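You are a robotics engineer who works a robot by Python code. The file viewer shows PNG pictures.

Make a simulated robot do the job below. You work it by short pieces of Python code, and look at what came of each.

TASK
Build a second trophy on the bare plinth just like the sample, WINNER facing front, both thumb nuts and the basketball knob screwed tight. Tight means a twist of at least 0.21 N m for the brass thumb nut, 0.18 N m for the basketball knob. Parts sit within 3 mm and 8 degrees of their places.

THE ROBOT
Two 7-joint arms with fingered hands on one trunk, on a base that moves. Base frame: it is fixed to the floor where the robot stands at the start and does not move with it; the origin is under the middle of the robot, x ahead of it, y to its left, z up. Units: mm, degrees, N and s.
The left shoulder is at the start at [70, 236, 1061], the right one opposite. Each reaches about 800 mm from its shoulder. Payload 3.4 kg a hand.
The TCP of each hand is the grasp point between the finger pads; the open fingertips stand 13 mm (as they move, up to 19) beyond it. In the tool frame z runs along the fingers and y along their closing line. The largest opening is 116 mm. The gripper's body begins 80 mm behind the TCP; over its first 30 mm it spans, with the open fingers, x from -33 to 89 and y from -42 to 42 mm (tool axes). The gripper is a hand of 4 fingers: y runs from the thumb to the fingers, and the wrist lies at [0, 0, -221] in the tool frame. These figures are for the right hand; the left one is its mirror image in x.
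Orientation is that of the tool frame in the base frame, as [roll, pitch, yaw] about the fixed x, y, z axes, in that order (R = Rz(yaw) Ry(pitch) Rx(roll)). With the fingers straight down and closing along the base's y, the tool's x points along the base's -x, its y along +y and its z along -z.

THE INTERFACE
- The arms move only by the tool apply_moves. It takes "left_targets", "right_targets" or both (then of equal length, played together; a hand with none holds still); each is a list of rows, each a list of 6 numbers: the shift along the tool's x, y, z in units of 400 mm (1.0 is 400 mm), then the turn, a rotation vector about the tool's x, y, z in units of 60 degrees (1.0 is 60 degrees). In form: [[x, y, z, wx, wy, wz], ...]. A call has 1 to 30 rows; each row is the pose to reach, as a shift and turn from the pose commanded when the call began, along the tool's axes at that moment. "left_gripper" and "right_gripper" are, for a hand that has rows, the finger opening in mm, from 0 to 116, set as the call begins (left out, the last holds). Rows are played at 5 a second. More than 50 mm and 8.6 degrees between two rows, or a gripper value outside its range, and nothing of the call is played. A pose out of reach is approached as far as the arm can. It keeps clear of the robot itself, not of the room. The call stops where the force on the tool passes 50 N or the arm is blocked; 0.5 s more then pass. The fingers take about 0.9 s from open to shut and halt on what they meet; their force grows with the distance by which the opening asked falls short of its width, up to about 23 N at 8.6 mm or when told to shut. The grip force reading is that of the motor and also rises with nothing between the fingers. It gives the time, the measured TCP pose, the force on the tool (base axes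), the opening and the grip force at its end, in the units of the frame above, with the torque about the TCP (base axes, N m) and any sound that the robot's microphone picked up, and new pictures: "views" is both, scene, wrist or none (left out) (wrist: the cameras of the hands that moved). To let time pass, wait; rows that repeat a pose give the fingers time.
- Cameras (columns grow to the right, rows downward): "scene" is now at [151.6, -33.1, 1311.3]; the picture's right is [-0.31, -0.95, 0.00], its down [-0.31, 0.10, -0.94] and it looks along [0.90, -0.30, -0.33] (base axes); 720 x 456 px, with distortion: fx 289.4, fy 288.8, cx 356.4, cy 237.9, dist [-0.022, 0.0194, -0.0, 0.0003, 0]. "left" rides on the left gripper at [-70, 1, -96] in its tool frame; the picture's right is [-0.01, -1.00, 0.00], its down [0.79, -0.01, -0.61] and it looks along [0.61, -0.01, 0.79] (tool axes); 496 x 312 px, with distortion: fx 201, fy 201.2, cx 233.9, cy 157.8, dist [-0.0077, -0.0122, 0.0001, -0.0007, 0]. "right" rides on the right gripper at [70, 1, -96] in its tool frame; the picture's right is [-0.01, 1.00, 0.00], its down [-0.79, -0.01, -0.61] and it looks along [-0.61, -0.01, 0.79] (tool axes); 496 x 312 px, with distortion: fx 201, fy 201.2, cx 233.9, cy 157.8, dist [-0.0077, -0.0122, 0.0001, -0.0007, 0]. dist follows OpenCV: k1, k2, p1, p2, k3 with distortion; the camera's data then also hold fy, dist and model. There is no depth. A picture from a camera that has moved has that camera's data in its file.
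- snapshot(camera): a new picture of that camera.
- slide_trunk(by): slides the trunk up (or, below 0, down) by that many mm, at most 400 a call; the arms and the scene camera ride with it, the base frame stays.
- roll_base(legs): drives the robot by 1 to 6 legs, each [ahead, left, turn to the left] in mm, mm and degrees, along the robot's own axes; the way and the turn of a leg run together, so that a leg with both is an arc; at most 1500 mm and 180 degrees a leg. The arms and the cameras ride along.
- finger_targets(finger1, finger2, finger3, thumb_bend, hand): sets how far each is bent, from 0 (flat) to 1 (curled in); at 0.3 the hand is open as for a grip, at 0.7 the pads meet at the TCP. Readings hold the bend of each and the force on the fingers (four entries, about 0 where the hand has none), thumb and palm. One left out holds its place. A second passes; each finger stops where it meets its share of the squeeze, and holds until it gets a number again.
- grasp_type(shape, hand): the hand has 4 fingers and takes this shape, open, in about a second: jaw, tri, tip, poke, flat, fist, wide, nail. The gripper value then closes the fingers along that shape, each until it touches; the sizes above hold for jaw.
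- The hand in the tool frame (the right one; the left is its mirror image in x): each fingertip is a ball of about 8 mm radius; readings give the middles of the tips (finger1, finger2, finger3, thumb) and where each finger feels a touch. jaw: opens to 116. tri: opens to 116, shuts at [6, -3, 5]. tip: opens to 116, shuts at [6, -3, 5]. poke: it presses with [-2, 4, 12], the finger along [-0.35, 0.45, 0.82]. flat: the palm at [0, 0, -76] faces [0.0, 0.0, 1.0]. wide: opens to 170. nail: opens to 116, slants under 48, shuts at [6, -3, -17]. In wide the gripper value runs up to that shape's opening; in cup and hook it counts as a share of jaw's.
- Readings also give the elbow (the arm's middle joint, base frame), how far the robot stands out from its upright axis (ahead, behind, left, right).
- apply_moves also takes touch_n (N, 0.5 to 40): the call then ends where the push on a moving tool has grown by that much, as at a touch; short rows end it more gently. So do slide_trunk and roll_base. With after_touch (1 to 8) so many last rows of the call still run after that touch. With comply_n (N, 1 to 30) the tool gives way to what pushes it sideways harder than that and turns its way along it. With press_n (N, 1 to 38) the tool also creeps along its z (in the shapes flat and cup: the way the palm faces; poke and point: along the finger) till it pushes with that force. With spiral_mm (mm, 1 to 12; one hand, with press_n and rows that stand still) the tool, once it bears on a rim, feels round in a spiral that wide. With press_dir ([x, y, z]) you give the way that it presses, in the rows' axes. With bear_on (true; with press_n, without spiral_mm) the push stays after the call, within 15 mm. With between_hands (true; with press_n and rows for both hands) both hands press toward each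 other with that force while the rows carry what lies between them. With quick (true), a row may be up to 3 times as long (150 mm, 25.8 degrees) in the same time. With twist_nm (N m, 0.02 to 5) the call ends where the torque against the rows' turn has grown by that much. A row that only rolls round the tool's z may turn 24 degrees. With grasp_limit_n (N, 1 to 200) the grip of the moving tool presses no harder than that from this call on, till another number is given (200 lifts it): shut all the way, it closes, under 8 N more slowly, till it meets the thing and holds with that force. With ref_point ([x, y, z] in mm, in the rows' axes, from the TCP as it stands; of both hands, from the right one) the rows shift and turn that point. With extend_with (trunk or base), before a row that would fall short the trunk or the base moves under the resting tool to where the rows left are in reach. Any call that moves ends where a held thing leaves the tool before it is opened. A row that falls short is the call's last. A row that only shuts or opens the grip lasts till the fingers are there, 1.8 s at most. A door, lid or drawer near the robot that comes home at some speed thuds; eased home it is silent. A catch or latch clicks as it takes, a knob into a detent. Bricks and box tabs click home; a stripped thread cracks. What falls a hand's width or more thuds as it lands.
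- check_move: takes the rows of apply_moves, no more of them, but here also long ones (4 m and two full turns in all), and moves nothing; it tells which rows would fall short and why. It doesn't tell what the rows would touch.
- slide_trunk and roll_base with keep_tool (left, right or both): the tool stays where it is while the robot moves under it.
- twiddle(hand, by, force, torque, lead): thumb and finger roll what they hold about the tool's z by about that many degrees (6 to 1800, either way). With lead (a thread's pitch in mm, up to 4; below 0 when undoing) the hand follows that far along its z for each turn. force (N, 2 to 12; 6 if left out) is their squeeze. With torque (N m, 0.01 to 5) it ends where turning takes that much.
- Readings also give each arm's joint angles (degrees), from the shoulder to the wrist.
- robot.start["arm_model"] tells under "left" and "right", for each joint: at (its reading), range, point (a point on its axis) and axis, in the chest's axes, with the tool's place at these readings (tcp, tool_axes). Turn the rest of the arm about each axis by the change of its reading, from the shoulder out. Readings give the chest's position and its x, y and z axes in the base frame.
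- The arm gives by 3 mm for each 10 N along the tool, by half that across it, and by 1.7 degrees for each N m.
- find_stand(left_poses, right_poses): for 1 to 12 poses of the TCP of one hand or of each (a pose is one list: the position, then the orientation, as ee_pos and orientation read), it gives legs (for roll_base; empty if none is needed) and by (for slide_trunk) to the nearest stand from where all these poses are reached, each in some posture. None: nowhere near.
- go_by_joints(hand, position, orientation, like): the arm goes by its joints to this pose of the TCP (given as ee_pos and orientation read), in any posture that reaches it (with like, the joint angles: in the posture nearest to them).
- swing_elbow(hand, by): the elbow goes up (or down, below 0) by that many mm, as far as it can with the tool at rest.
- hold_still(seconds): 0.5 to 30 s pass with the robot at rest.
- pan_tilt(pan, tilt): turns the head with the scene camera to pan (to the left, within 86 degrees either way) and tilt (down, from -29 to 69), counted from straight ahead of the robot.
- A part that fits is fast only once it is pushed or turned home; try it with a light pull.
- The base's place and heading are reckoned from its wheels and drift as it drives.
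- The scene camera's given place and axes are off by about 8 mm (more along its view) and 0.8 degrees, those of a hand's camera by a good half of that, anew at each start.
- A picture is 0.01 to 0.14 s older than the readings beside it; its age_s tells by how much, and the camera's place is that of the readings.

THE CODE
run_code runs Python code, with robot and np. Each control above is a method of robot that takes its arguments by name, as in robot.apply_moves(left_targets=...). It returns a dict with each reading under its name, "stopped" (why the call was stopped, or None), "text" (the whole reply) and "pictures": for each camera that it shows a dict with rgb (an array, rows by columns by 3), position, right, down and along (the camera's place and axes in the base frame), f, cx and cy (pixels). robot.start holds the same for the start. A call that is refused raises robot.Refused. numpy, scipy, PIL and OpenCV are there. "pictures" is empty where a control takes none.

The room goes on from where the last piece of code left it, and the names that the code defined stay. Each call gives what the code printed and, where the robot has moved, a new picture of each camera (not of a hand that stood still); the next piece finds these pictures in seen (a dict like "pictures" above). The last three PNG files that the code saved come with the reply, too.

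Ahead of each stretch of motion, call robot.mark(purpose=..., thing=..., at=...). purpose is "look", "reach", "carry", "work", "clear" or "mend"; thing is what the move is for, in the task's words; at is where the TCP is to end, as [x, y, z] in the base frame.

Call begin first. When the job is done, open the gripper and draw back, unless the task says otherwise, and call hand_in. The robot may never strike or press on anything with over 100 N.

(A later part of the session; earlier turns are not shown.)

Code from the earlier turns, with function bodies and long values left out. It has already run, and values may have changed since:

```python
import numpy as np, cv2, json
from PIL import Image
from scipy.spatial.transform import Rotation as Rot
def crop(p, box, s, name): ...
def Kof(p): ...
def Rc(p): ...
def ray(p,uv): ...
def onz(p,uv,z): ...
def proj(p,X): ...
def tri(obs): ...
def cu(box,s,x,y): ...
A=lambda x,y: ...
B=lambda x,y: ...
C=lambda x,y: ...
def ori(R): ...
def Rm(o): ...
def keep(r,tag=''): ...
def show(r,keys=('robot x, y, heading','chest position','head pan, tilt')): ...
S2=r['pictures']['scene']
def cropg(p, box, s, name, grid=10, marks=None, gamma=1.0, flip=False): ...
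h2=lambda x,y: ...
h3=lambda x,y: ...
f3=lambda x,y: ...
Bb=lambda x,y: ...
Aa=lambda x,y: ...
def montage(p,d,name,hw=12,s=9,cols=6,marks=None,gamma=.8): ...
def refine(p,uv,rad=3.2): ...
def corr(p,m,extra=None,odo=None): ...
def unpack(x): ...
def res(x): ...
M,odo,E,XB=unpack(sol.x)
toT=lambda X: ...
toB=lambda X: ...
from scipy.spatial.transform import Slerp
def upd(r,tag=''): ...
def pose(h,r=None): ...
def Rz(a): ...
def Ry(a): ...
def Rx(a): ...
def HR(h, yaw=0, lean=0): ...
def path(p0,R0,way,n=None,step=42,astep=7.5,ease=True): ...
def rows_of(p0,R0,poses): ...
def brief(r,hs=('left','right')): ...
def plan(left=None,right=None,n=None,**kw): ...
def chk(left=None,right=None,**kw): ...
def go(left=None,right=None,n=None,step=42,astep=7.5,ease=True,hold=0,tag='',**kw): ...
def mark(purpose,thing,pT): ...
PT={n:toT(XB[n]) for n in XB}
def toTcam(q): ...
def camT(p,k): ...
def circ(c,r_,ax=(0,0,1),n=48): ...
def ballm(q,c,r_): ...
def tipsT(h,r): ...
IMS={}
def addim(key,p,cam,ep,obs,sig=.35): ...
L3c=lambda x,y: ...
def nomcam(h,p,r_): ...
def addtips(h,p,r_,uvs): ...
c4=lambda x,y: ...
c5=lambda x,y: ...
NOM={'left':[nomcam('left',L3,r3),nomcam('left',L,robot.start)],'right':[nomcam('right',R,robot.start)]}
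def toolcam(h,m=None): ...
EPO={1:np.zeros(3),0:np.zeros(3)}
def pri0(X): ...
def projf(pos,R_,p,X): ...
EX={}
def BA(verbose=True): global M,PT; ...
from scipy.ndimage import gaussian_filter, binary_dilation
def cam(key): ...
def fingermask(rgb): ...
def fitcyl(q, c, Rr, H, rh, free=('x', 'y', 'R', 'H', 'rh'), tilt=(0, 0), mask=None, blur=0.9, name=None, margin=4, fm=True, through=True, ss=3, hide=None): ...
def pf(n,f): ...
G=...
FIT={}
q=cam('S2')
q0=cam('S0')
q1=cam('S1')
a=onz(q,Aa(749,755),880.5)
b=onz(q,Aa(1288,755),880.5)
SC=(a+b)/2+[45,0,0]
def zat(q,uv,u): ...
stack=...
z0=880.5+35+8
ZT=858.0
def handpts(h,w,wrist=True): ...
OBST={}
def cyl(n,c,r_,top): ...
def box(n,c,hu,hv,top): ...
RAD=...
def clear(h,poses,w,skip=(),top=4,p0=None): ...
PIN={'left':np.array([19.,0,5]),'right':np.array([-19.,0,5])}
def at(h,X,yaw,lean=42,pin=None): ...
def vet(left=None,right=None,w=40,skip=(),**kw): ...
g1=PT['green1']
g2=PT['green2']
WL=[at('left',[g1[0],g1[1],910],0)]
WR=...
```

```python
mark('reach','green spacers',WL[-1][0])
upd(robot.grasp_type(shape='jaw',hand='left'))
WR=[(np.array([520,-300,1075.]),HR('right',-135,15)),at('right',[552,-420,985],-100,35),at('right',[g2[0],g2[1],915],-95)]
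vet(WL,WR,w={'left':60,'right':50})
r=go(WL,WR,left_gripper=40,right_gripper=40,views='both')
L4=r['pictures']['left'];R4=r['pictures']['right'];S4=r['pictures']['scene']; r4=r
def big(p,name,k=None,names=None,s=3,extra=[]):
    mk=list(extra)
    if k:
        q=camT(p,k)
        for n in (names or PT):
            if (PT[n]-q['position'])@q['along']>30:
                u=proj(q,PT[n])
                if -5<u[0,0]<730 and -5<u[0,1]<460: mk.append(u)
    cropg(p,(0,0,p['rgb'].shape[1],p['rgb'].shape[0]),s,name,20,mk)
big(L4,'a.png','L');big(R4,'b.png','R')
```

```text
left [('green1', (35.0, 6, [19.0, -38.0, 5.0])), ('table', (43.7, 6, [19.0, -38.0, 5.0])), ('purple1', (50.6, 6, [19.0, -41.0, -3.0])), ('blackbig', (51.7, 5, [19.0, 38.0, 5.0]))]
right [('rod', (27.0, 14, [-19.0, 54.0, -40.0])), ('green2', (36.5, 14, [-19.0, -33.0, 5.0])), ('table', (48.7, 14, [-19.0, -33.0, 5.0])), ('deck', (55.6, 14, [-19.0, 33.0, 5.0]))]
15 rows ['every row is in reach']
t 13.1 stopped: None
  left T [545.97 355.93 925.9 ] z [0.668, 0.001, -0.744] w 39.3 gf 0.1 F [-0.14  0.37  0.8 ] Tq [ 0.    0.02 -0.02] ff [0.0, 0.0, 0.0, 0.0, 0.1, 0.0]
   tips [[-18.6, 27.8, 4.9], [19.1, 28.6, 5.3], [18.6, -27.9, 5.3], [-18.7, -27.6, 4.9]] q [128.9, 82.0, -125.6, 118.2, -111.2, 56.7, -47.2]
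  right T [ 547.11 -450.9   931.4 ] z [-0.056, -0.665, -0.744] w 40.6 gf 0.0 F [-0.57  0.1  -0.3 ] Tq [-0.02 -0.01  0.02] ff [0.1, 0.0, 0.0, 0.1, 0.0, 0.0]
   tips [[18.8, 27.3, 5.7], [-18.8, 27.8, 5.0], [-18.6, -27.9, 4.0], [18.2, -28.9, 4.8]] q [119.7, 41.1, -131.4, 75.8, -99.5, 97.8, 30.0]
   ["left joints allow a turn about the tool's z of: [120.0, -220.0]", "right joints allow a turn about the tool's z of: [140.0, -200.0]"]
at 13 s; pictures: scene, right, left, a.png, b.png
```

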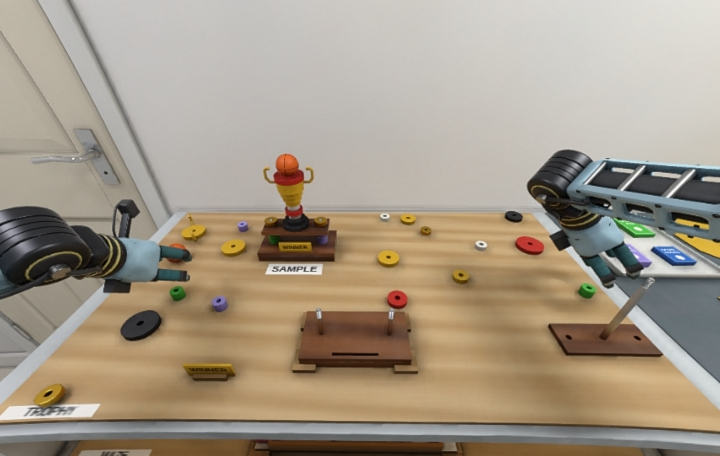

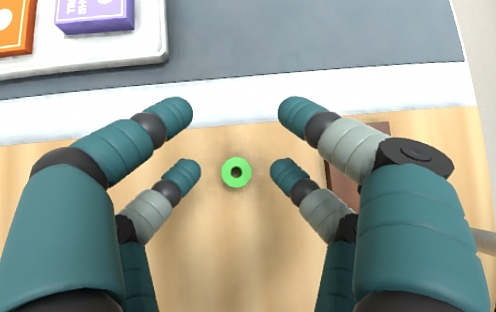

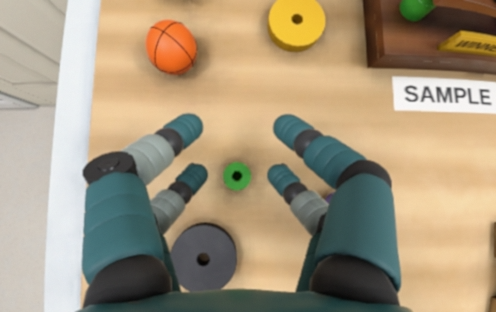

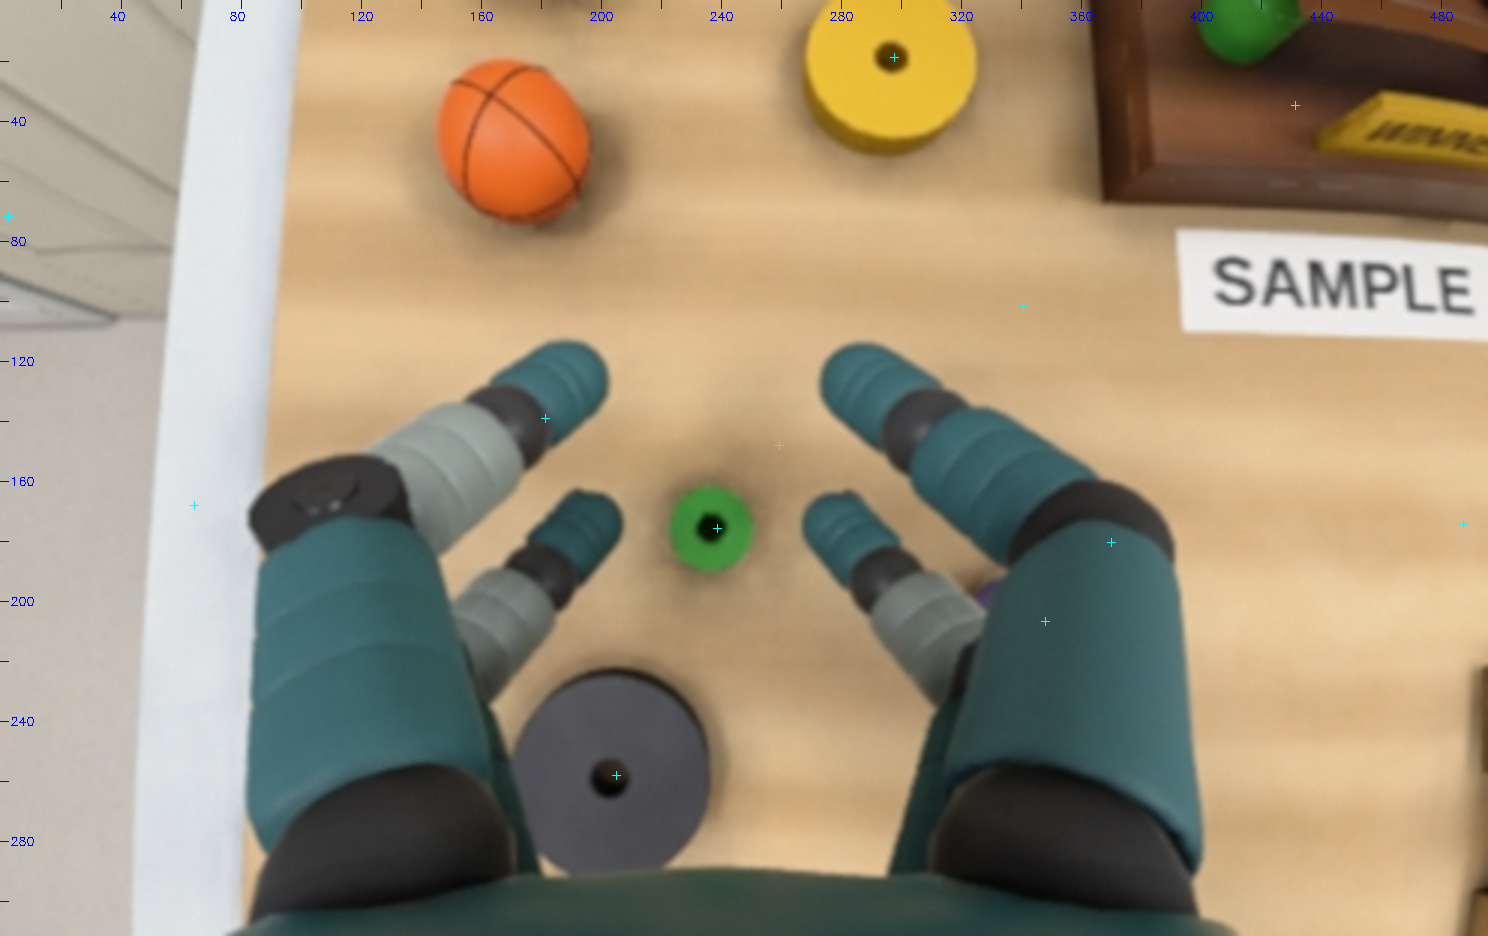

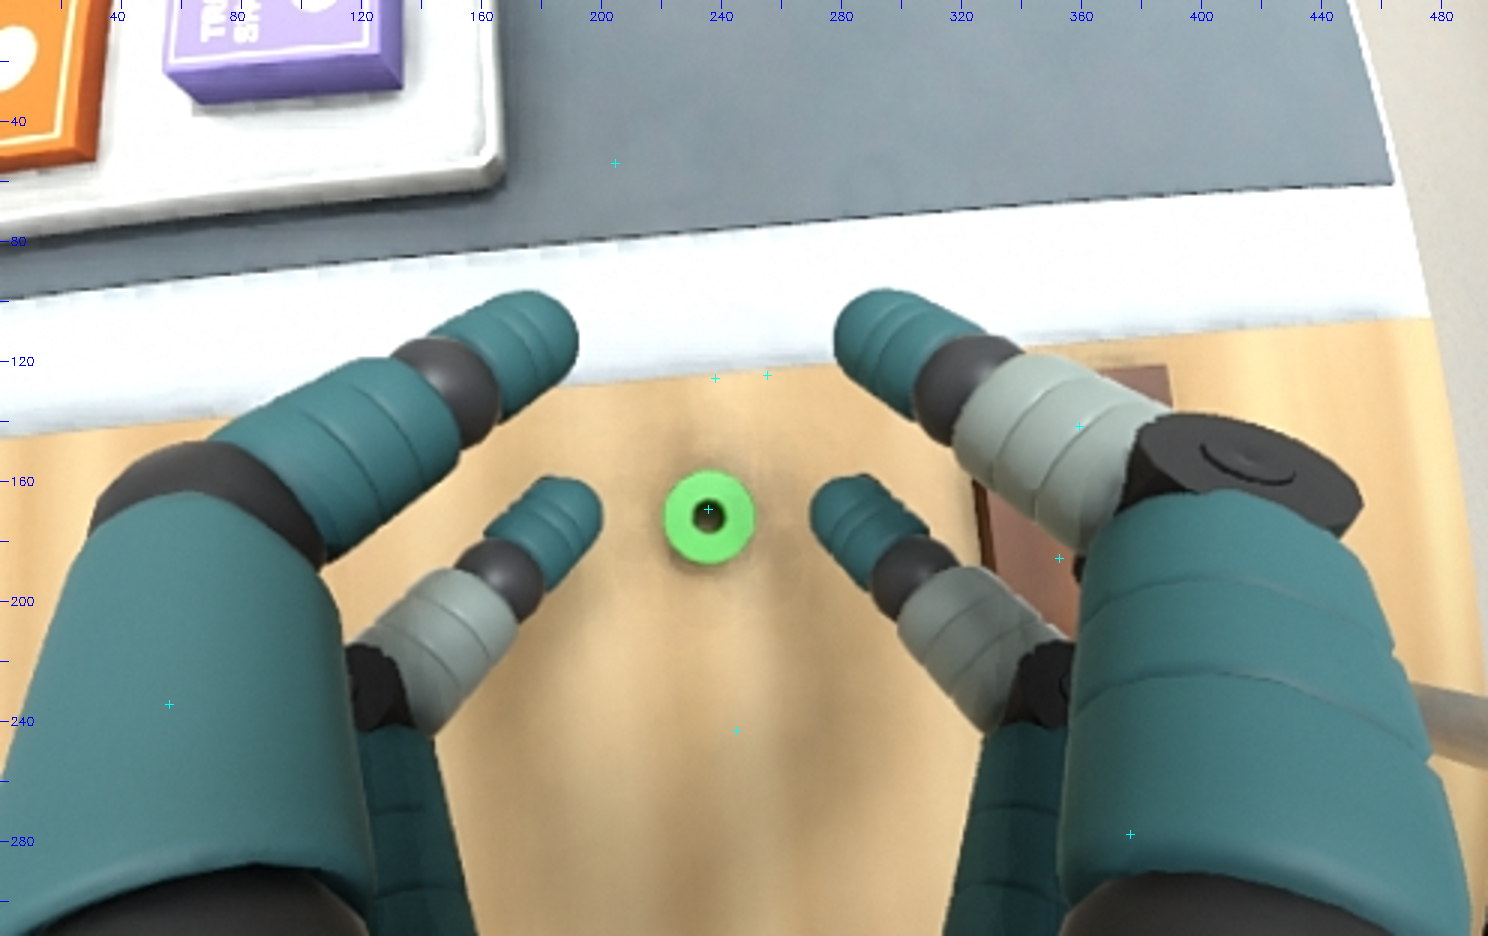

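```python
for h,p in(('left',L4),('right',R4)): NOM[h].append(nomcam(h,p,r4)); print(NOM[h][-1][0])
def hcam(h,p,r_=None):
    t=toolcam(h); pp,R_=pose(h,r_); q=dict(p); q['position']=pp+R_@t['position']; q['right'],q['down'],q['along']=(R_@Rc(t)).T; return q
def look(h,p,n,r_=None,uv=None,z=None,free=('x','y','R','rh'),**kw):
    q=hcam(h,p,r_); c=PT[n].copy()
    if z is not None: c[2]=z
    if uv is not None: c=onz(q,uv,c[2])
    H=18 if n[:3] in('gre','pur') else 10.5
    f=fitcyl(q,c,RAD[n],H,4.4 if H==18 else 5.1,free=free,**kw); pf(n,f); return f
fl=look('left',L4,'green1',uv=h3(710,528)); fb=look('left',L4,'blackbig',uv=h3(610,778),free=('x','y','R','H','rh')); fy=look('left',L4,'yelL',uv=h3(891,57),free=('x','y','R','H','rh'))
fr=look('right',R4,'green2',uv=h3(709,517))
addim('L4',L4,'L',1,dict(green1=fl['uv'],blackbig=fb['uv'],yelL=fy['uv']),.25)
addim('R4',R4,'R',1,dict(green2=fr['uv']),.25)
for (k,n),f in FIT.items():
    if f['rms']<10.7 and n not in('handle','nutL'): IMS[k]['obs'][n]=f['uv']
del IMS['S1']['obs']['purple2']
addtips('right',R4,r4,[h3(884,339),h3(852,516),h3(561,518),h3(529,341)])
addtips('left',L4,r4,[h3(567,382),h3(588,525),h3(837,527),h3(862,385)])
SD=BA(1); print({n:PT[n] for n in('green1','green2','studL','studR','plFL','yelL','blackbig')},EX['L4'],EX['R4'])
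fl=look('left',L4,'green1',uv=fl['uv']);fr=look('right',R4,'green2',uv=fr['uv'])
for h,f in(('left',fl),('right',fr)):
    p,R_=pose(h); print(h,'pinch at',p+R_@PIN[h])
```

```text
[-70.62   1.3  -95.85]
[ 69.4    0.97 -95.86]
green1 c [535.59 356.22 875.39] R 11.56 H 18.00 rh 4.11 tx 0.00 ty 0.00 b 1.01 rms 4.68
blackbig c [463.48 384.6  868.27] R 28.94 H 9.65 rh 5.42 tx 0.00 ty 0.00 b 0.86 rms 3.13
yelL c [685.29 299.88 868.71] R 27.27 H 10.09 rh 5.27 tx 0.00 ty 0.00 b 0.96 rms 2.63
green2 c [ 547.52 -440.38  875.4 ] R 11.92 H 18.00 rh 4.03 tx 0.00 ty 0.00 b 0.83 rms 8.66
rms 0.6327748701101732 M {'S': array([ 1.31,  0.37, -0.89,  0.16, -0.71, -0.11]), 'R': array([-1.66,  0.97, 16.21, -0.07,  0.19, -0.18]), 'L': array([-1.21, -2.48, -3.25,  0.03, -0.52, -0.12])} sd {'S': array([1.1 , 1.13, 0.78, 0.11, 0.11, 0.08]), 'R': array([0.43, 0.4 , 0.5 , 0.13, 0.12, 0.1 ]), 'L': array([0.41, 0.46, 0.57, 0.16, 0.12, 0.11])} ep {1: array([0., 0., 0.]), 0: array([1.09, 2.04, 0.39])}
big [('S0', 'plFL', [0.0, -1.3]), ('R0', 'plFR', [0.4, 1.0])]
tips {'left': [[-0.1, -1.2], [-0.4, 0.4], [0.5, 0.8], [-1.0, -1.3], [0.1, -1.2], [1.2, 0.0], [-1.4, 0.1], [-0.1, -0.5], [0.8, 0.0], [-0.1, 0.9], [-0.8, 0.4], [-0.6, -0.3]], 'right': [[0.2, 0.4], [1.4, 1.2], [-1.2, 1.4], [0.3, -1.1], [-1.8, -1.5], [-1.0, 0.0], [0.7, 0.5], [-1.7, 0.3]]}
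{'green1': array([535.27, 355.78, 875.82]), 'green2': array([ 547.76, -440.91,  875.83]), 'studL': array([436.29,  62.43, 940.35]), 'studR': array([436.76, -47.59, 940.36]), 'plFL': array([392.73,  92.38, 880.76]), 'yelL': array([684.28, 299.7 , 869.25]), 'blackbig': array([463.69, 384.24, 868.57])} [-0.07 -0.6  -0.24 -0.07 -0.01 -0.01] [-0.08 -0.18  0.   -0.02  0.01  0.  ]
green1 c [535.28 355.97 875.82] R 11.54 H 18.00 rh 4.01 tx 0.00 ty 0.00 b 1.04 rms 4.69
green2 c [ 547.29 -440.68  875.83] R 11.88 H 18.00 rh 4.05 tx 0.00 ty 0.00 b 0.80 rms 8.45
left pinch at [535.17 355.87 909.49]
right pinch at [ 547.98 -440.13  914.99]
at 13 s; pictures: none, as the robot has not moved
```

```python
WL=[at('left',[*fl['c'][:2],868.8],0)];WR=[at('right',[*fr['c'][:2],868.8],-95)]
mark('reach','green spacers',WL[-1][0])
r=go(WL,WR,n=4)
Z1=[[0,0,0,0,0,0]]
r=upd(robot.apply_moves(left_targets=Z1,right_targets=Z1,left_gripper=15,right_gripper=15,views='wrist'));brief(r); print(r['text'])
L5=r['pictures']['left'];R5=r['pictures']['right']; r5=r
cropg(L5,(160,90,320,230),6,'a.png');cropg(R5,(160,90,320,230),6,'b.png')
```

```text
t 14.3 stopped: None
  left T [546.89 355.75 885.5 ] z [0.668, 0.001, -0.744] w 39.6 gf 0.0 F [0.25 0.74 1.2 ] Tq [-0.01 -0.01 -0.01] ff [0.0, 0.6, 1.3, 0.0, 0.0, 0.0]
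   tips [[-18.6, 27.8, 4.9], [19.1, 28.6, 5.3], [18.6, -27.9, 5.3], [-18.7, -27.6, 4.9]] q [119.7, 82.4, -123.3, 118.3, -117.4, 51.9, -43.9]
  right T [ 544.86 -453.14  886.3 ] z [-0.064, -0.666, -0.743] w 40.6 gf 0.0 F [-0.81 -0.41  0.5 ] Tq [-0.    0.01  0.02] ff [0.0, 0.0, 0.0, 0.1, 0.0, 0.0]
   tips [[18.8, 27.3, 5.7], [-18.8, 27.8, 5.0], [-18.6, -27.9, 4.0], [18.2, -28.9, 4.8]] q [113.0, 42.6, -128.6, 76.3, -103.2, 95.9, 33.5]
   ["left joints allow a turn about the tool's z of: [130.0, -210.0]", "right joints allow a turn about the tool's z of: [140.0, -200.0]"]
t 15.8 stopped: None
  left T [546.36 355.76 886.  ] z [0.668, -0.001, -0.744] w 14.8 gf 0.0 F [-0.62 -0.34  2.9 ] Tq [0.05 0.06 0.  ] ff [0.0, 4.3, 3.1, 0.0, 0.1, 0.0]
   tips [[-20.4, 14.5, 4.5], [19.5, 16.5, 5.8], [19.5, -17.9, 5.5], [-18.8, -16.2, 4.4]] q [119.8, 82.3, -123.3, 118.3, -117.4, 52.1, -44.0]
  right T [ 544.71 -453.31  886.3 ] z [-0.064, -0.666, -0.743] w 16.7 gf 0.0 F [-0.48  0.14 -0.5 ] Tq [ 0.   -0.04 -0.01] ff [0.0, 4.4, 4.4, 0.0, 0.0, 0.0]
   tips [[19.3, 5.7, 2.3], [-19.0, 17.3, 4.4], [-19.4, -17.2, 4.1], [19.6, -9.8, 1.9]] q [113.0, 42.6, -128.6, 76.2, -103.2, 95.9, 33.4]
   ["left joints allow a turn about the tool's z of: [130.0, -210.0]", "right joints allow a turn about the tool's z of: [140.0, -200.0]"]
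time_s: 15.8
left_ee_pos: [935.5, 177.9, 886.0]
left_orientation: [-179.9, 41.9, 159.2]
left_wrist_force: [-0.7, -0.1, 2.9]
left_mean force: [-0.05, 0.0, 2.55]
left_ft_torque: [0.07, 0.04, 0.0]
left_width: 14.8
left_grasp_force: 0.0
left_shape: jaw
left_bend: [0.65, 0.63, 0.63, 0.65]
left_finger forces: [0.0, 4.3, 3.1, 0.0, 0.1, 0.0]
left_fingertips: [[-20.4, 14.5, 4.5], [19.5, 16.5, 5.8], [19.5, -17.9, 5.5], [-18.8, -16.2, 4.4]]
left_touch: [-, [21.1, 15.4, 9.7], [20.3, -14.5, 8.9], -]
left_joint angles: [119.8, 82.3, -123.3, 118.3, -117.4, 52.1, -44.0]
left_elbow: [600.5, 464.9, 1077.7]
right_ee_pos: [646.0, -577.6, 886.3]
right_orientation: [179.8, -42.0, -116.0]
right_wrist_force: [-0.4, 0.3, -0.5]
right_mean force: [-0.33, -0.14, -0.24]
right_ft_torque: [-0.01, -0.04, -0.01]
right_width: 16.7
right_grasp_force: 0.0
right_shape: jaw
right_bend: [0.72, 0.64, 0.64, 0.66]
right_finger forces: [0.0, 4.4, 4.4, 0.0, 0.0, 0.0]
right_fingertips: [[19.3, 5.7, 2.3], [-19.0, 17.3, 4.4], [-19.4, -17.2, 4.1], [19.6, -9.8, 1.9]]
right_touch: [-, [-19.3, 11.9, 3.5], [-17.7, -10.1, 5.0], -]
right_joint angles: [113.0, 42.6, -128.6, 76.2, -103.2, 95.9, 33.4]
right_elbow: [414.9, -438.2, 1126.0]
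left joints allow a turn about the tool's z of: [130.0, -210.0]
right joints allow a turn about the tool's z of: [140.0, -200.0]
trunk travel left (down, up): [-567.0, 373.0]
robot x, y, heading: [298.3, 39.9, -21.0]
stands out: [607.0, 263.0, 571.0, 483.0]
chest position: [301.8, 38.7, 1061.8]
chest axes: [[0.9346, -0.3558, -0.002], [0.3558, 0.9346, 0.0], [0.0019, -0.0007, 1.0]]
head pan, tilt: [0.0, 36.1]
at 16 s; pictures: scene, right, left, a.png, b.png
```

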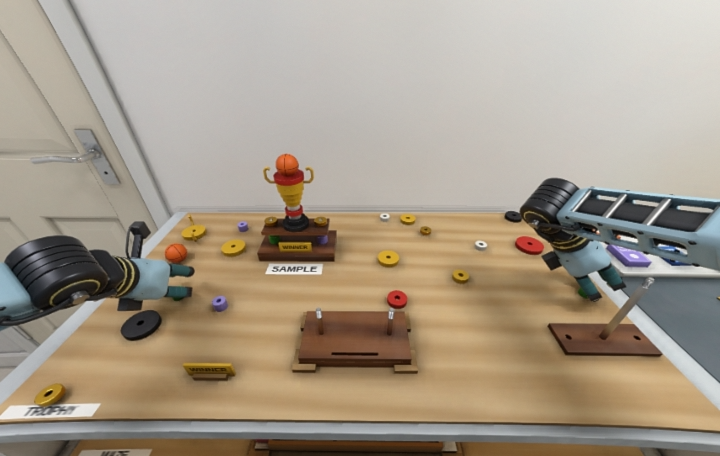

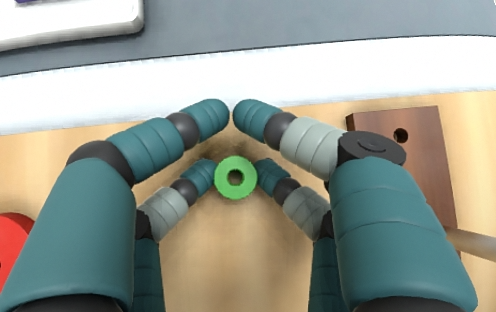

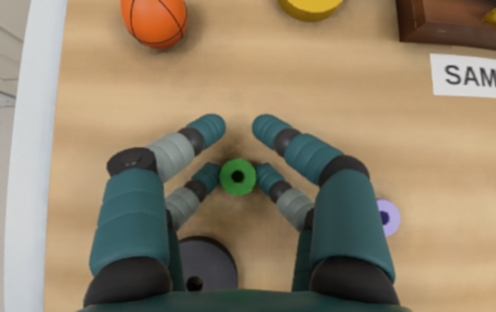

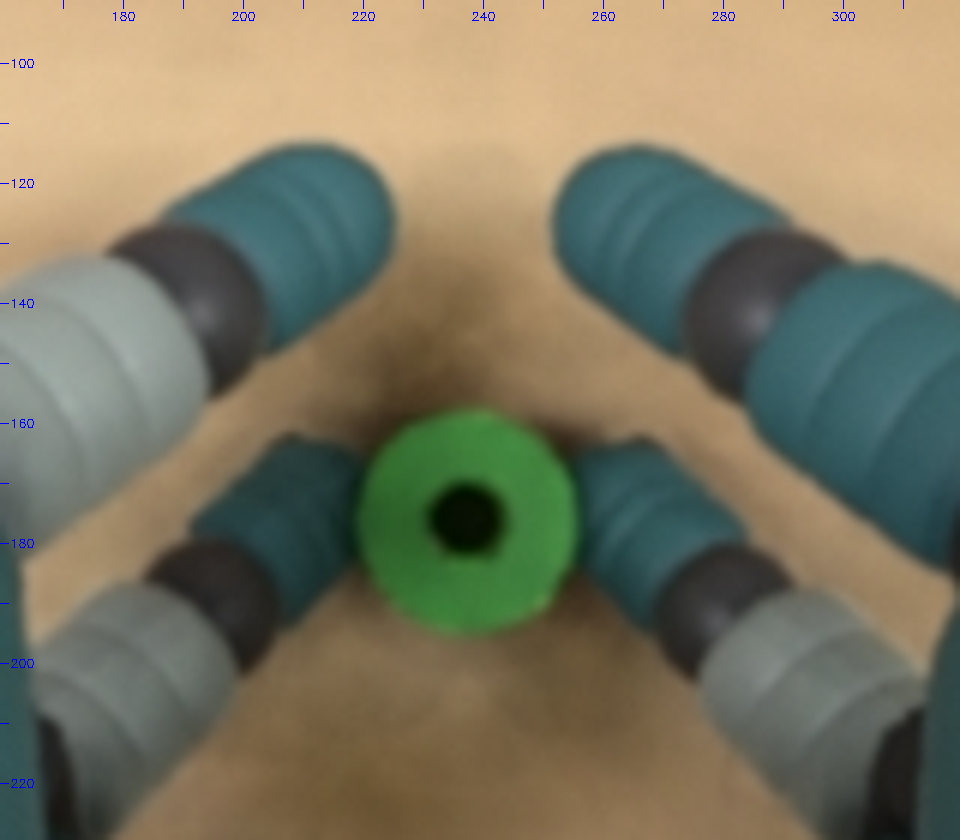

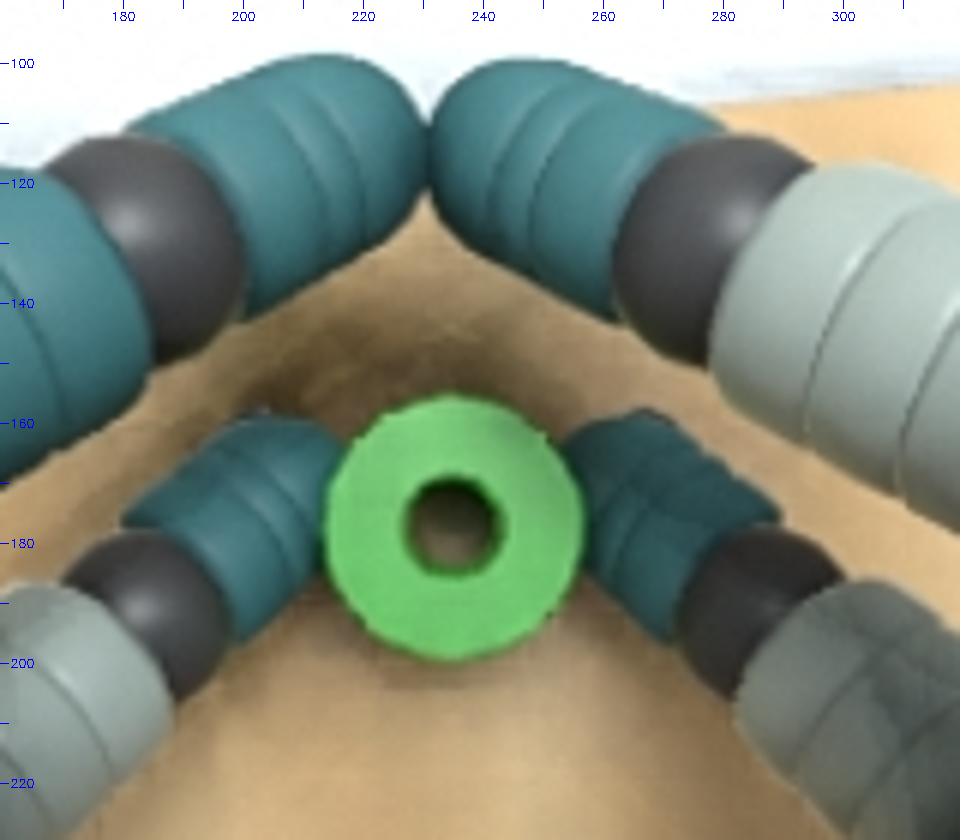

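```python
for n in('green1','green2'): OBST.pop(n)
sL=PT['studL'];sR=PT['studR']
pl,_=pose('left');pr,Rr_=pose('right')
WL=[(pl+[0,0,35],HR('left',0,42)),at('left',[480,200,975],-10),at('left',[sL[0],sL[1],962],-15)]
WR=[(pr+[3,0,35],Rr_),at('right',[565,-380,1000],-80),at('right',[545,-250,1030],-20)]
vet(WL,WR,w=18)
mark('carry','green spacer',WL[-1][0])
a=plan(WL,WR)
for k in a: a[k]=Z1+a[k]
r=upd(robot.apply_moves(**a,left_gripper=0,right_gripper=0,views='both'));brief(r)
L6=r['pictures']['left'];R6=r['pictures']['right'];S6=r['pictures']['scene']; r6=r
big(L6,'a.png','L',['studL','studR','plFL','plBL','plBR','plFR']);cropg(L6,(207,145,267,205),14,'b.png',gamma=.6);cropg(R6,(195,140,275,220),10,'c.png')
```

```text
left [('table', (10.1, 0, [19.0, 17.0, 5.0])), ('studL', (16.1, 10, [19.0, -17.0, 5.0])), ('blackbig', (26.1, 0, [19.0, 33.0, -16.0])), ('purple1', (32.6, 0, [19.0, -49.0, -37.0]))]
right [('table', (11.0, 0, [-19.0, -17.0, 5.0])), ('rod', (30.4, 0, [-19.0, 49.0, -37.0])), ('deck', (35.9, 0, [-19.0, 44.0, -30.0])), ('redlid', (68.1, 0, [-19.0, -49.0, -37.0]))]
13 rows ['every row is in reach']
t 24.9 stopped: None
  left T [447.65  58.35 975.5 ] z [0.651, -0.176, -0.738] w 7.4 gf 23.0 F [-0.07  0.19 -0.4 ] Tq [ 0.   -0.01  0.  ] ff [0.1, 21.1, 21.0, 0.0, 0.0, 0.0]
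   tips [[-19.0, 4.8, 3.4], [19.9, 15.9, 3.4], [19.8, -16.0, 4.0], [-19.6, -5.6, 2.2]] q [127.0, 41.4, -106.0, 134.1, -106.8, 68.8, -6.3]
  right T [ 553.01 -253.15 1045.8 ] z [0.633, -0.229, -0.74] w 6.2 gf 22.8 F [-0.41 -0.05 -0.1 ] Tq [0.02 0.03 0.02] ff [0.0, 21.1, 21.1, 0.0, 0.0, 0.0]
   tips [[19.0, 3.8, 2.6], [-18.8, 16.4, 3.6], [-18.8, -14.6, 3.9], [19.3, -4.8, 3.6]] q [133.8, 52.1, -113.2, 111.6, -102.6, 81.8, -13.2]
   ["left joints allow a turn about the tool's z of: [170.0, -180.0]", "right joints allow a turn about the tool's z of: [190.0, -160.0]"]
at 25 s; pictures: scene, right, left, a.png, b.png, c.png
```

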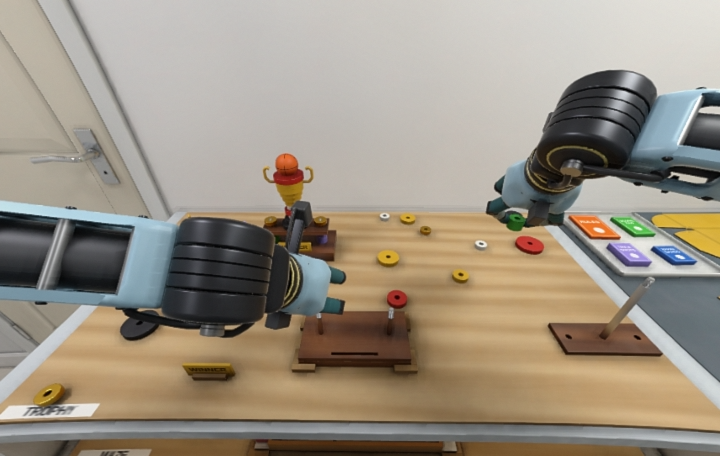

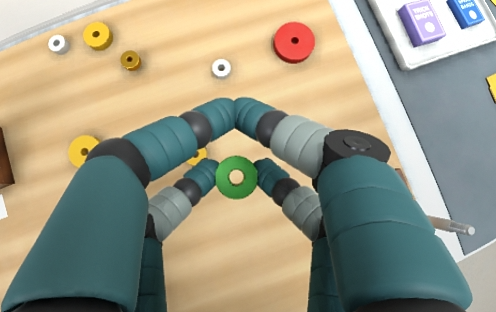

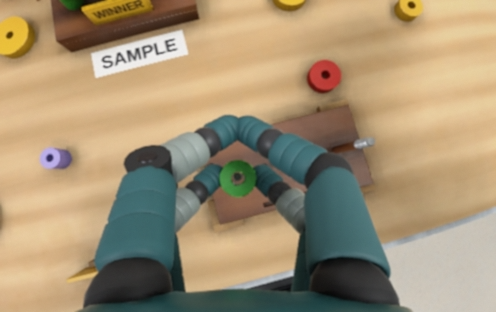

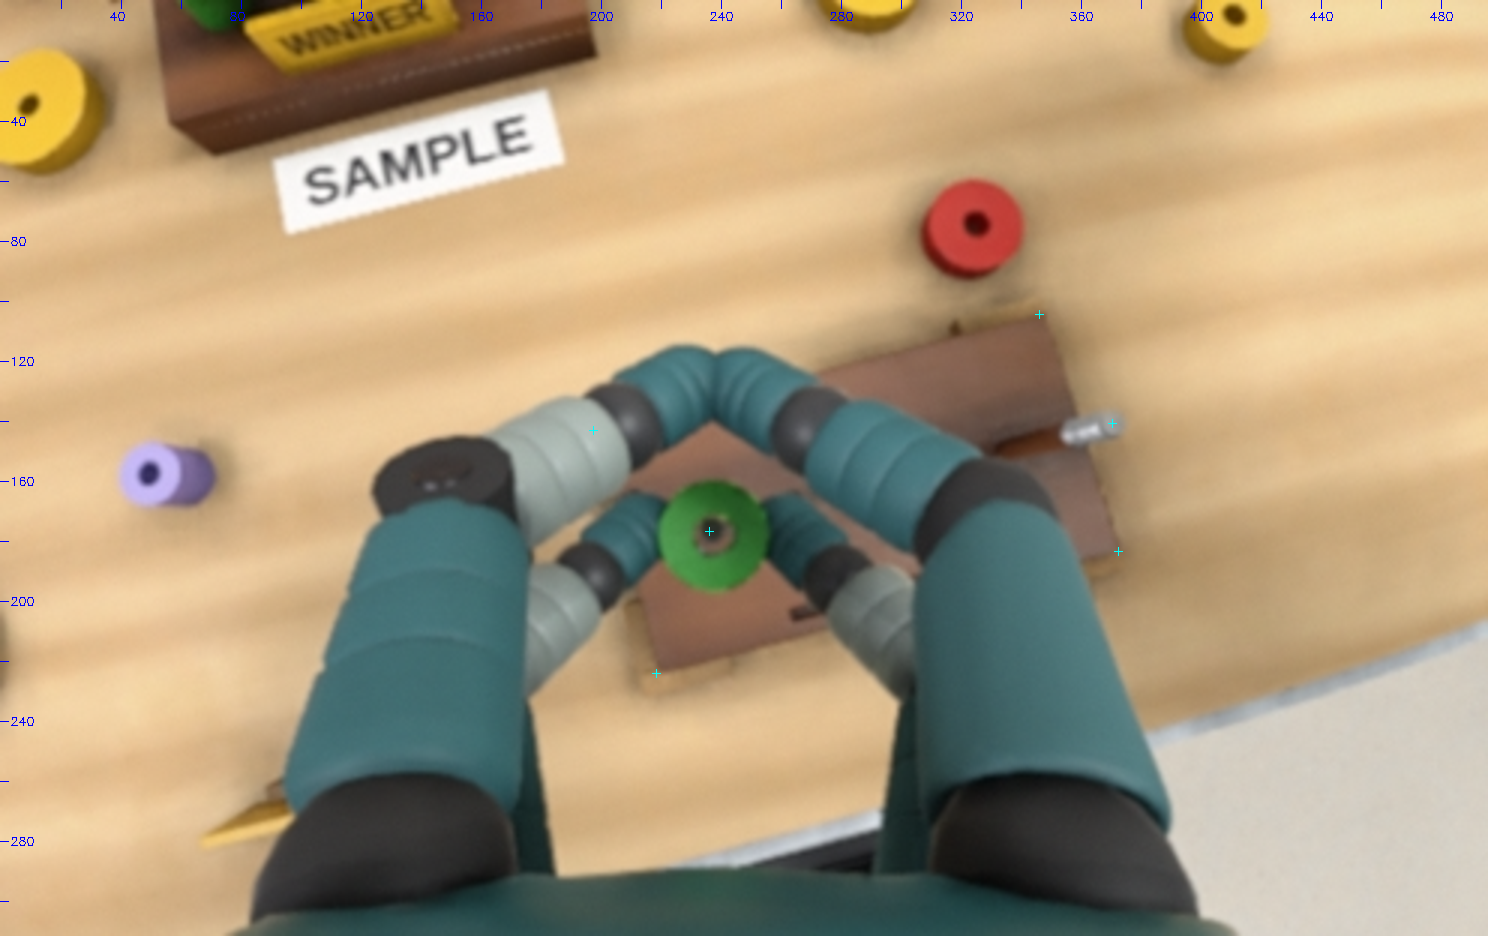

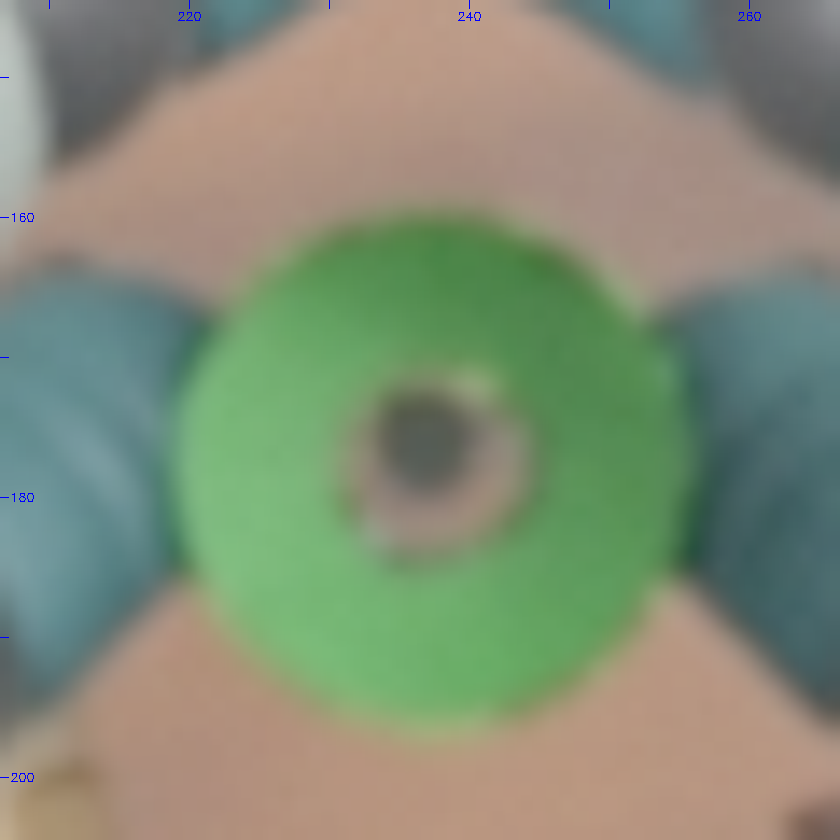

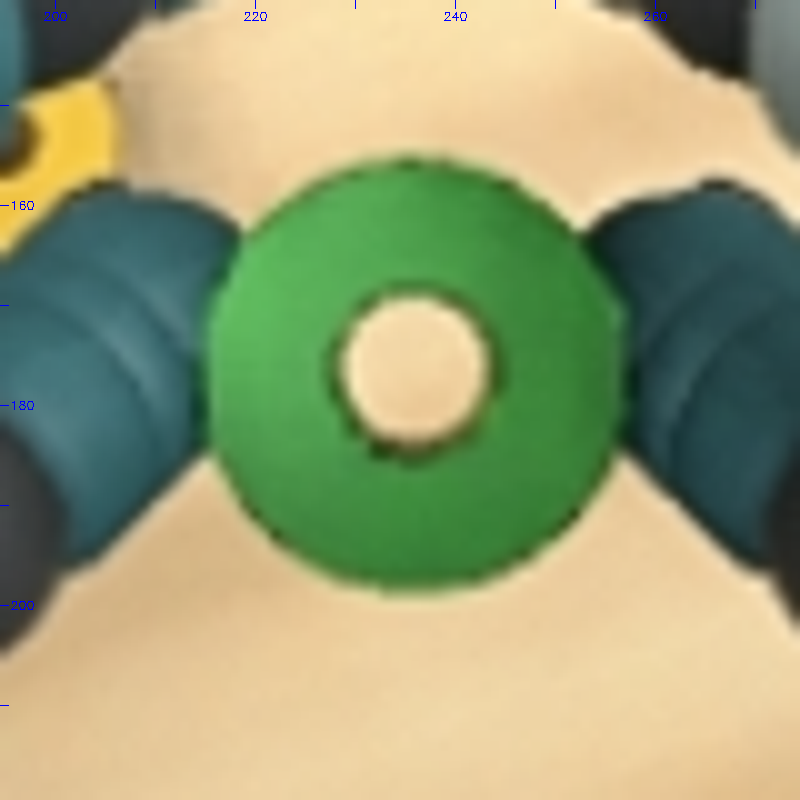

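```python
for h,p in(('left',L6),('right',R6)): NOM[h].append(nomcam(h,p,r6))
def inhand(h,p,Rr,H,rh,above,r_=None,free=('x','y','z','rh','tx','ty'),pin=None,**kw):
    q=hcam(h,p,r_); pp,R_=pose(h,r_); c=pp+R_@(PIN[h] if pin is None else pin)+[0,0,above]
    f=fitcyl(q,c,Rr,H,rh,free=free,**kw); f['tool']=R_.T@(f['c']-pp); pf('held',f); print('  pinch',pp+R_@PIN[h],'tool',f['tool'],'cam',q['position']); f['q']=q; return f
fR=inhand('right',R6,11.95,18,4.8,6,name='a.png')
fL=inhand('left',L6,11.95,18,4.8,6,free=('x','y','z'),hide=True,name='b.png')
uvs=cu((207,145),14,424,438); X=onz(fL['q'],uvs,940.3); print('stud',X,'offset',X[:2]-fL['c'][:2])
print('studR',onz(fL['q'],h3(1115,423),940.3))
```

```text
held c [ 540.76 -249.41 1029.47] R 11.95 H 18.00 rh 4.66 tx 1.09 ty 0.48 b 0.74 rms 8.06
  pinch [ 542.96 -249.52 1029.31] tool [-20.45   0.64   3.47] cam [ 541.43 -248.55 1147.11]
held c [436.09  61.52 963.96] R 11.95 H 18.00 rh 4.80 tx 0.00 ty 0.00 b 1.01 rms 5.28
  pinch [437.36  61.13 959.  ] tool [16.64  0.04  0.44] cam [ 437.82   63.01 1097.08]
stud [437.35  61.24 940.3 ] offset [ 1.27 -0.29]
studR [437.11 -49.14 940.3 ]
at 25 s; pictures: a.png, b.png
```

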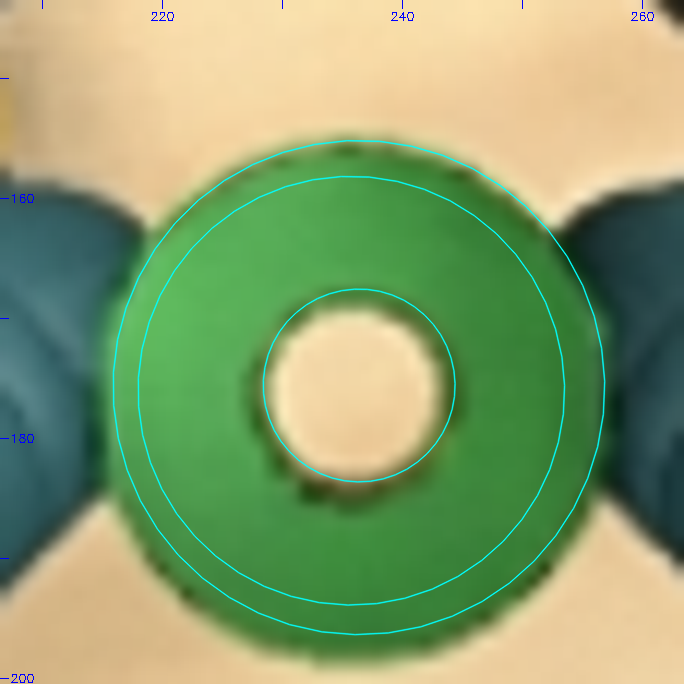

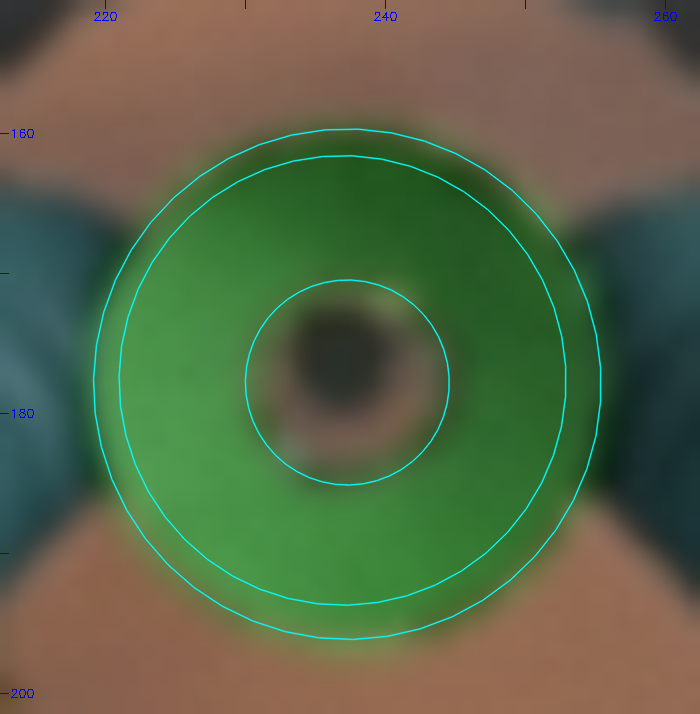

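```python
pl,Rl=pose('left'); d=np.array([1.4,-.3,0]); drop=(fL['c'][2]-18)-880.7
print(drop)
WL=[(pl+d+[0,0,-3],Rl),(pl+d+[0,0,-drop+1.5],Rl)]
vet(WL,w=16,skip=('studL',),step=12)
mark('carry','green spacer',WL[-1][0])
a={'left_targets':rows_of(pl,Rl,[(pl+d+[0,0,-z],Rl) for z in(2,10,25,42,56,drop-1.5)])}
r=upd(robot.apply_moves(**a,touch_n=4,views='both'));brief(r,['left'])
L7=r['pictures']['left'];r7=r;cropg(L7,(207,145,267,205),12,'a.png',gamma=.6);cropg(r['pictures']['scene'],(270,270,430,380),6,'b.png',gamma=.7)
```

```text
65.25619013970424
left [('plinth', (6.4, 6, [19.0, -16.0, 5.0])), ('table', (28.9, 6, [19.0, -16.0, 5.0])), ('studR', (46.4, 6, [-19.0, -49.0, -37.0])), ('plate', (75.7, 6, [19.0, 49.0, -37.0]))]
7 rows ['every row is in reach']
t 29.1 stopped: stopped in row 4 (left hand): the force on the tool changed by as much as was asked; the commanded pose now lies on the row's line, as far along as the tool got
  left T [448.02  59.88 949.1 ] z [0.651, -0.175, -0.738] w 7.4 gf 23.0 F [ 1.15 -1.06 -0.9 ] Tq [-0.02  0.02  0.02] ff [0.1, 21.3, 21.5, 0.0, 0.1, 0.0]
   tips [[-19.0, 4.8, 3.4], [19.9, 15.9, 3.4], [19.8, -16.0, 4.0], [-19.6, -5.6, 2.2]] q [124.5, 40.7, -109.4, 135.7, -112.8, 67.5, -2.6]
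   ["left joints allow a turn about the tool's z of: [190.0, -210.0]", "stopped in row 4 (left hand): the force on the tool changed by as much as was asked; the commanded pose now lies on the row's line, as far along as the tool got"]
at 29 s; pictures: scene, left, a.png, b.png
```

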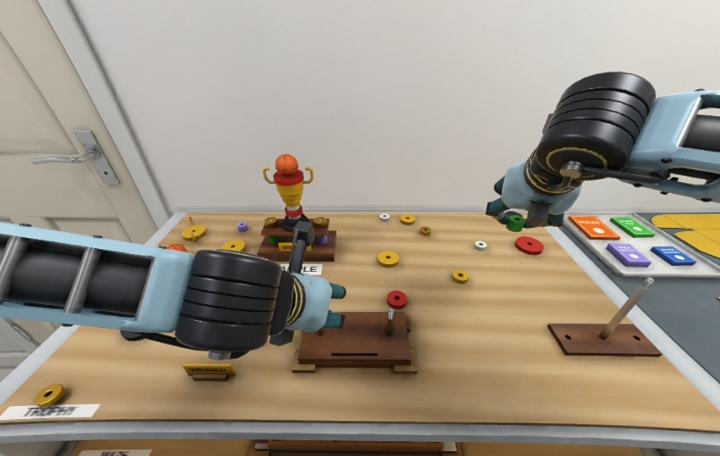

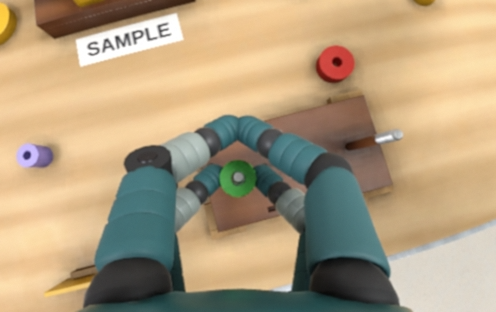

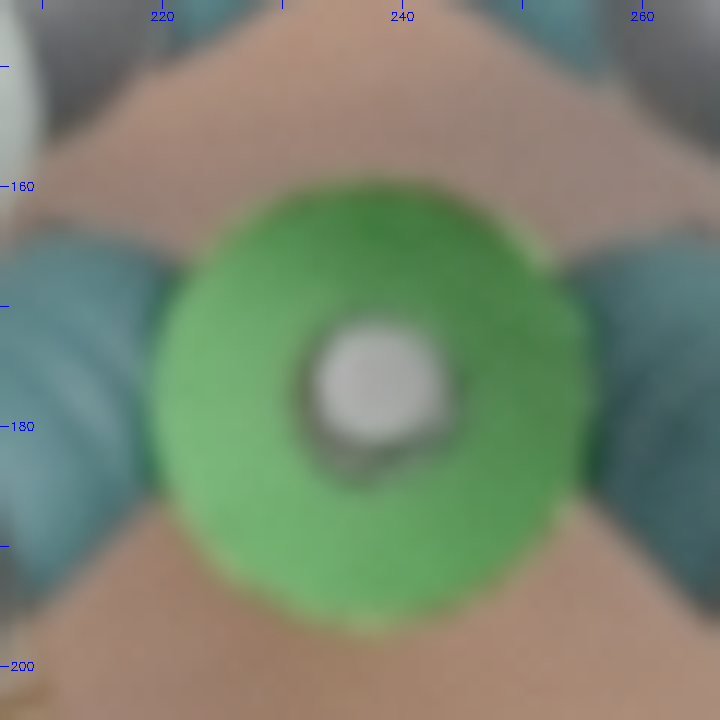

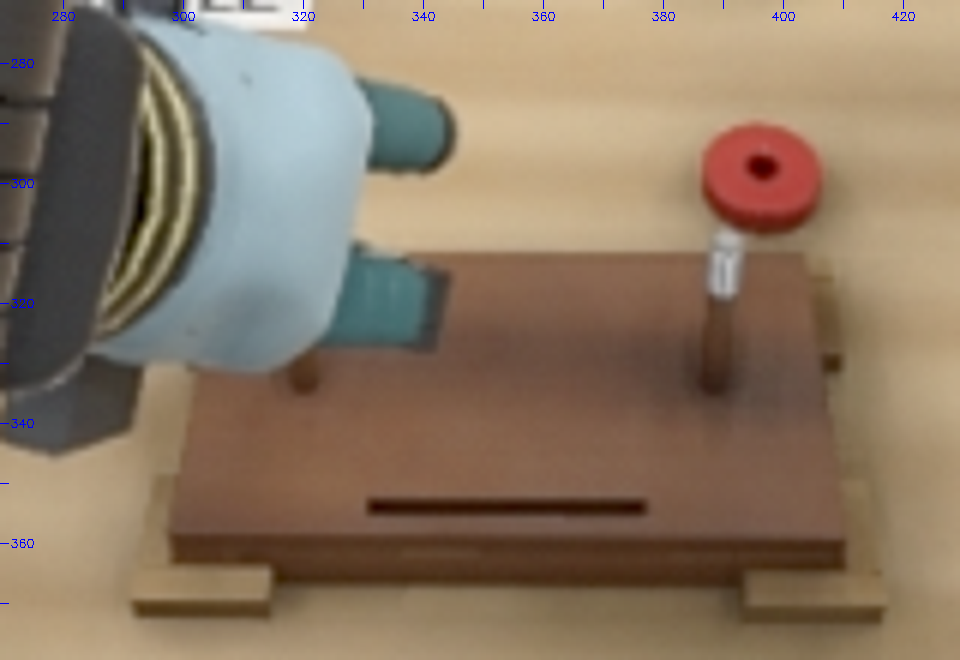

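```python
pl,Rl=pose('left'); d=np.array([1.1,-1.,0])
a={'left_targets':rows_of(pl,Rl,[(pl+d+[0,0,-z],Rl) for z in(4,14,26,34,37.5)])}
r=upd(robot.apply_moves(**a,touch_n=8,views='wrist'));brief(r,['left'])
L8=r['pictures']['left'];r8=r;cropg(L8,(207,145,267,205),12,'a.png',gamma=.6)
```

```text
t 33.3 stopped: None
  left T [447.18  58.17 912.6 ] z [0.651, -0.176, -0.738] w 7.4 gf 22.6 F [0.18 1.78 0.3 ] Tq [0.01 0.   0.01] ff [0.0, 22.1, 20.9, 0.0, 0.1, 0.0]
   tips [[-19.0, 4.8, 3.4], [19.9, 15.9, 3.4], [19.8, -16.0, 4.0], [-19.6, -5.6, 2.2]] q [119.7, 39.2, -112.9, 136.5, -121.4, 66.9, 2.0]
   ["left joints allow a turn about the tool's z of: [210.0, -220.0]"]
at 33 s; pictures: scene, left, a.png
```

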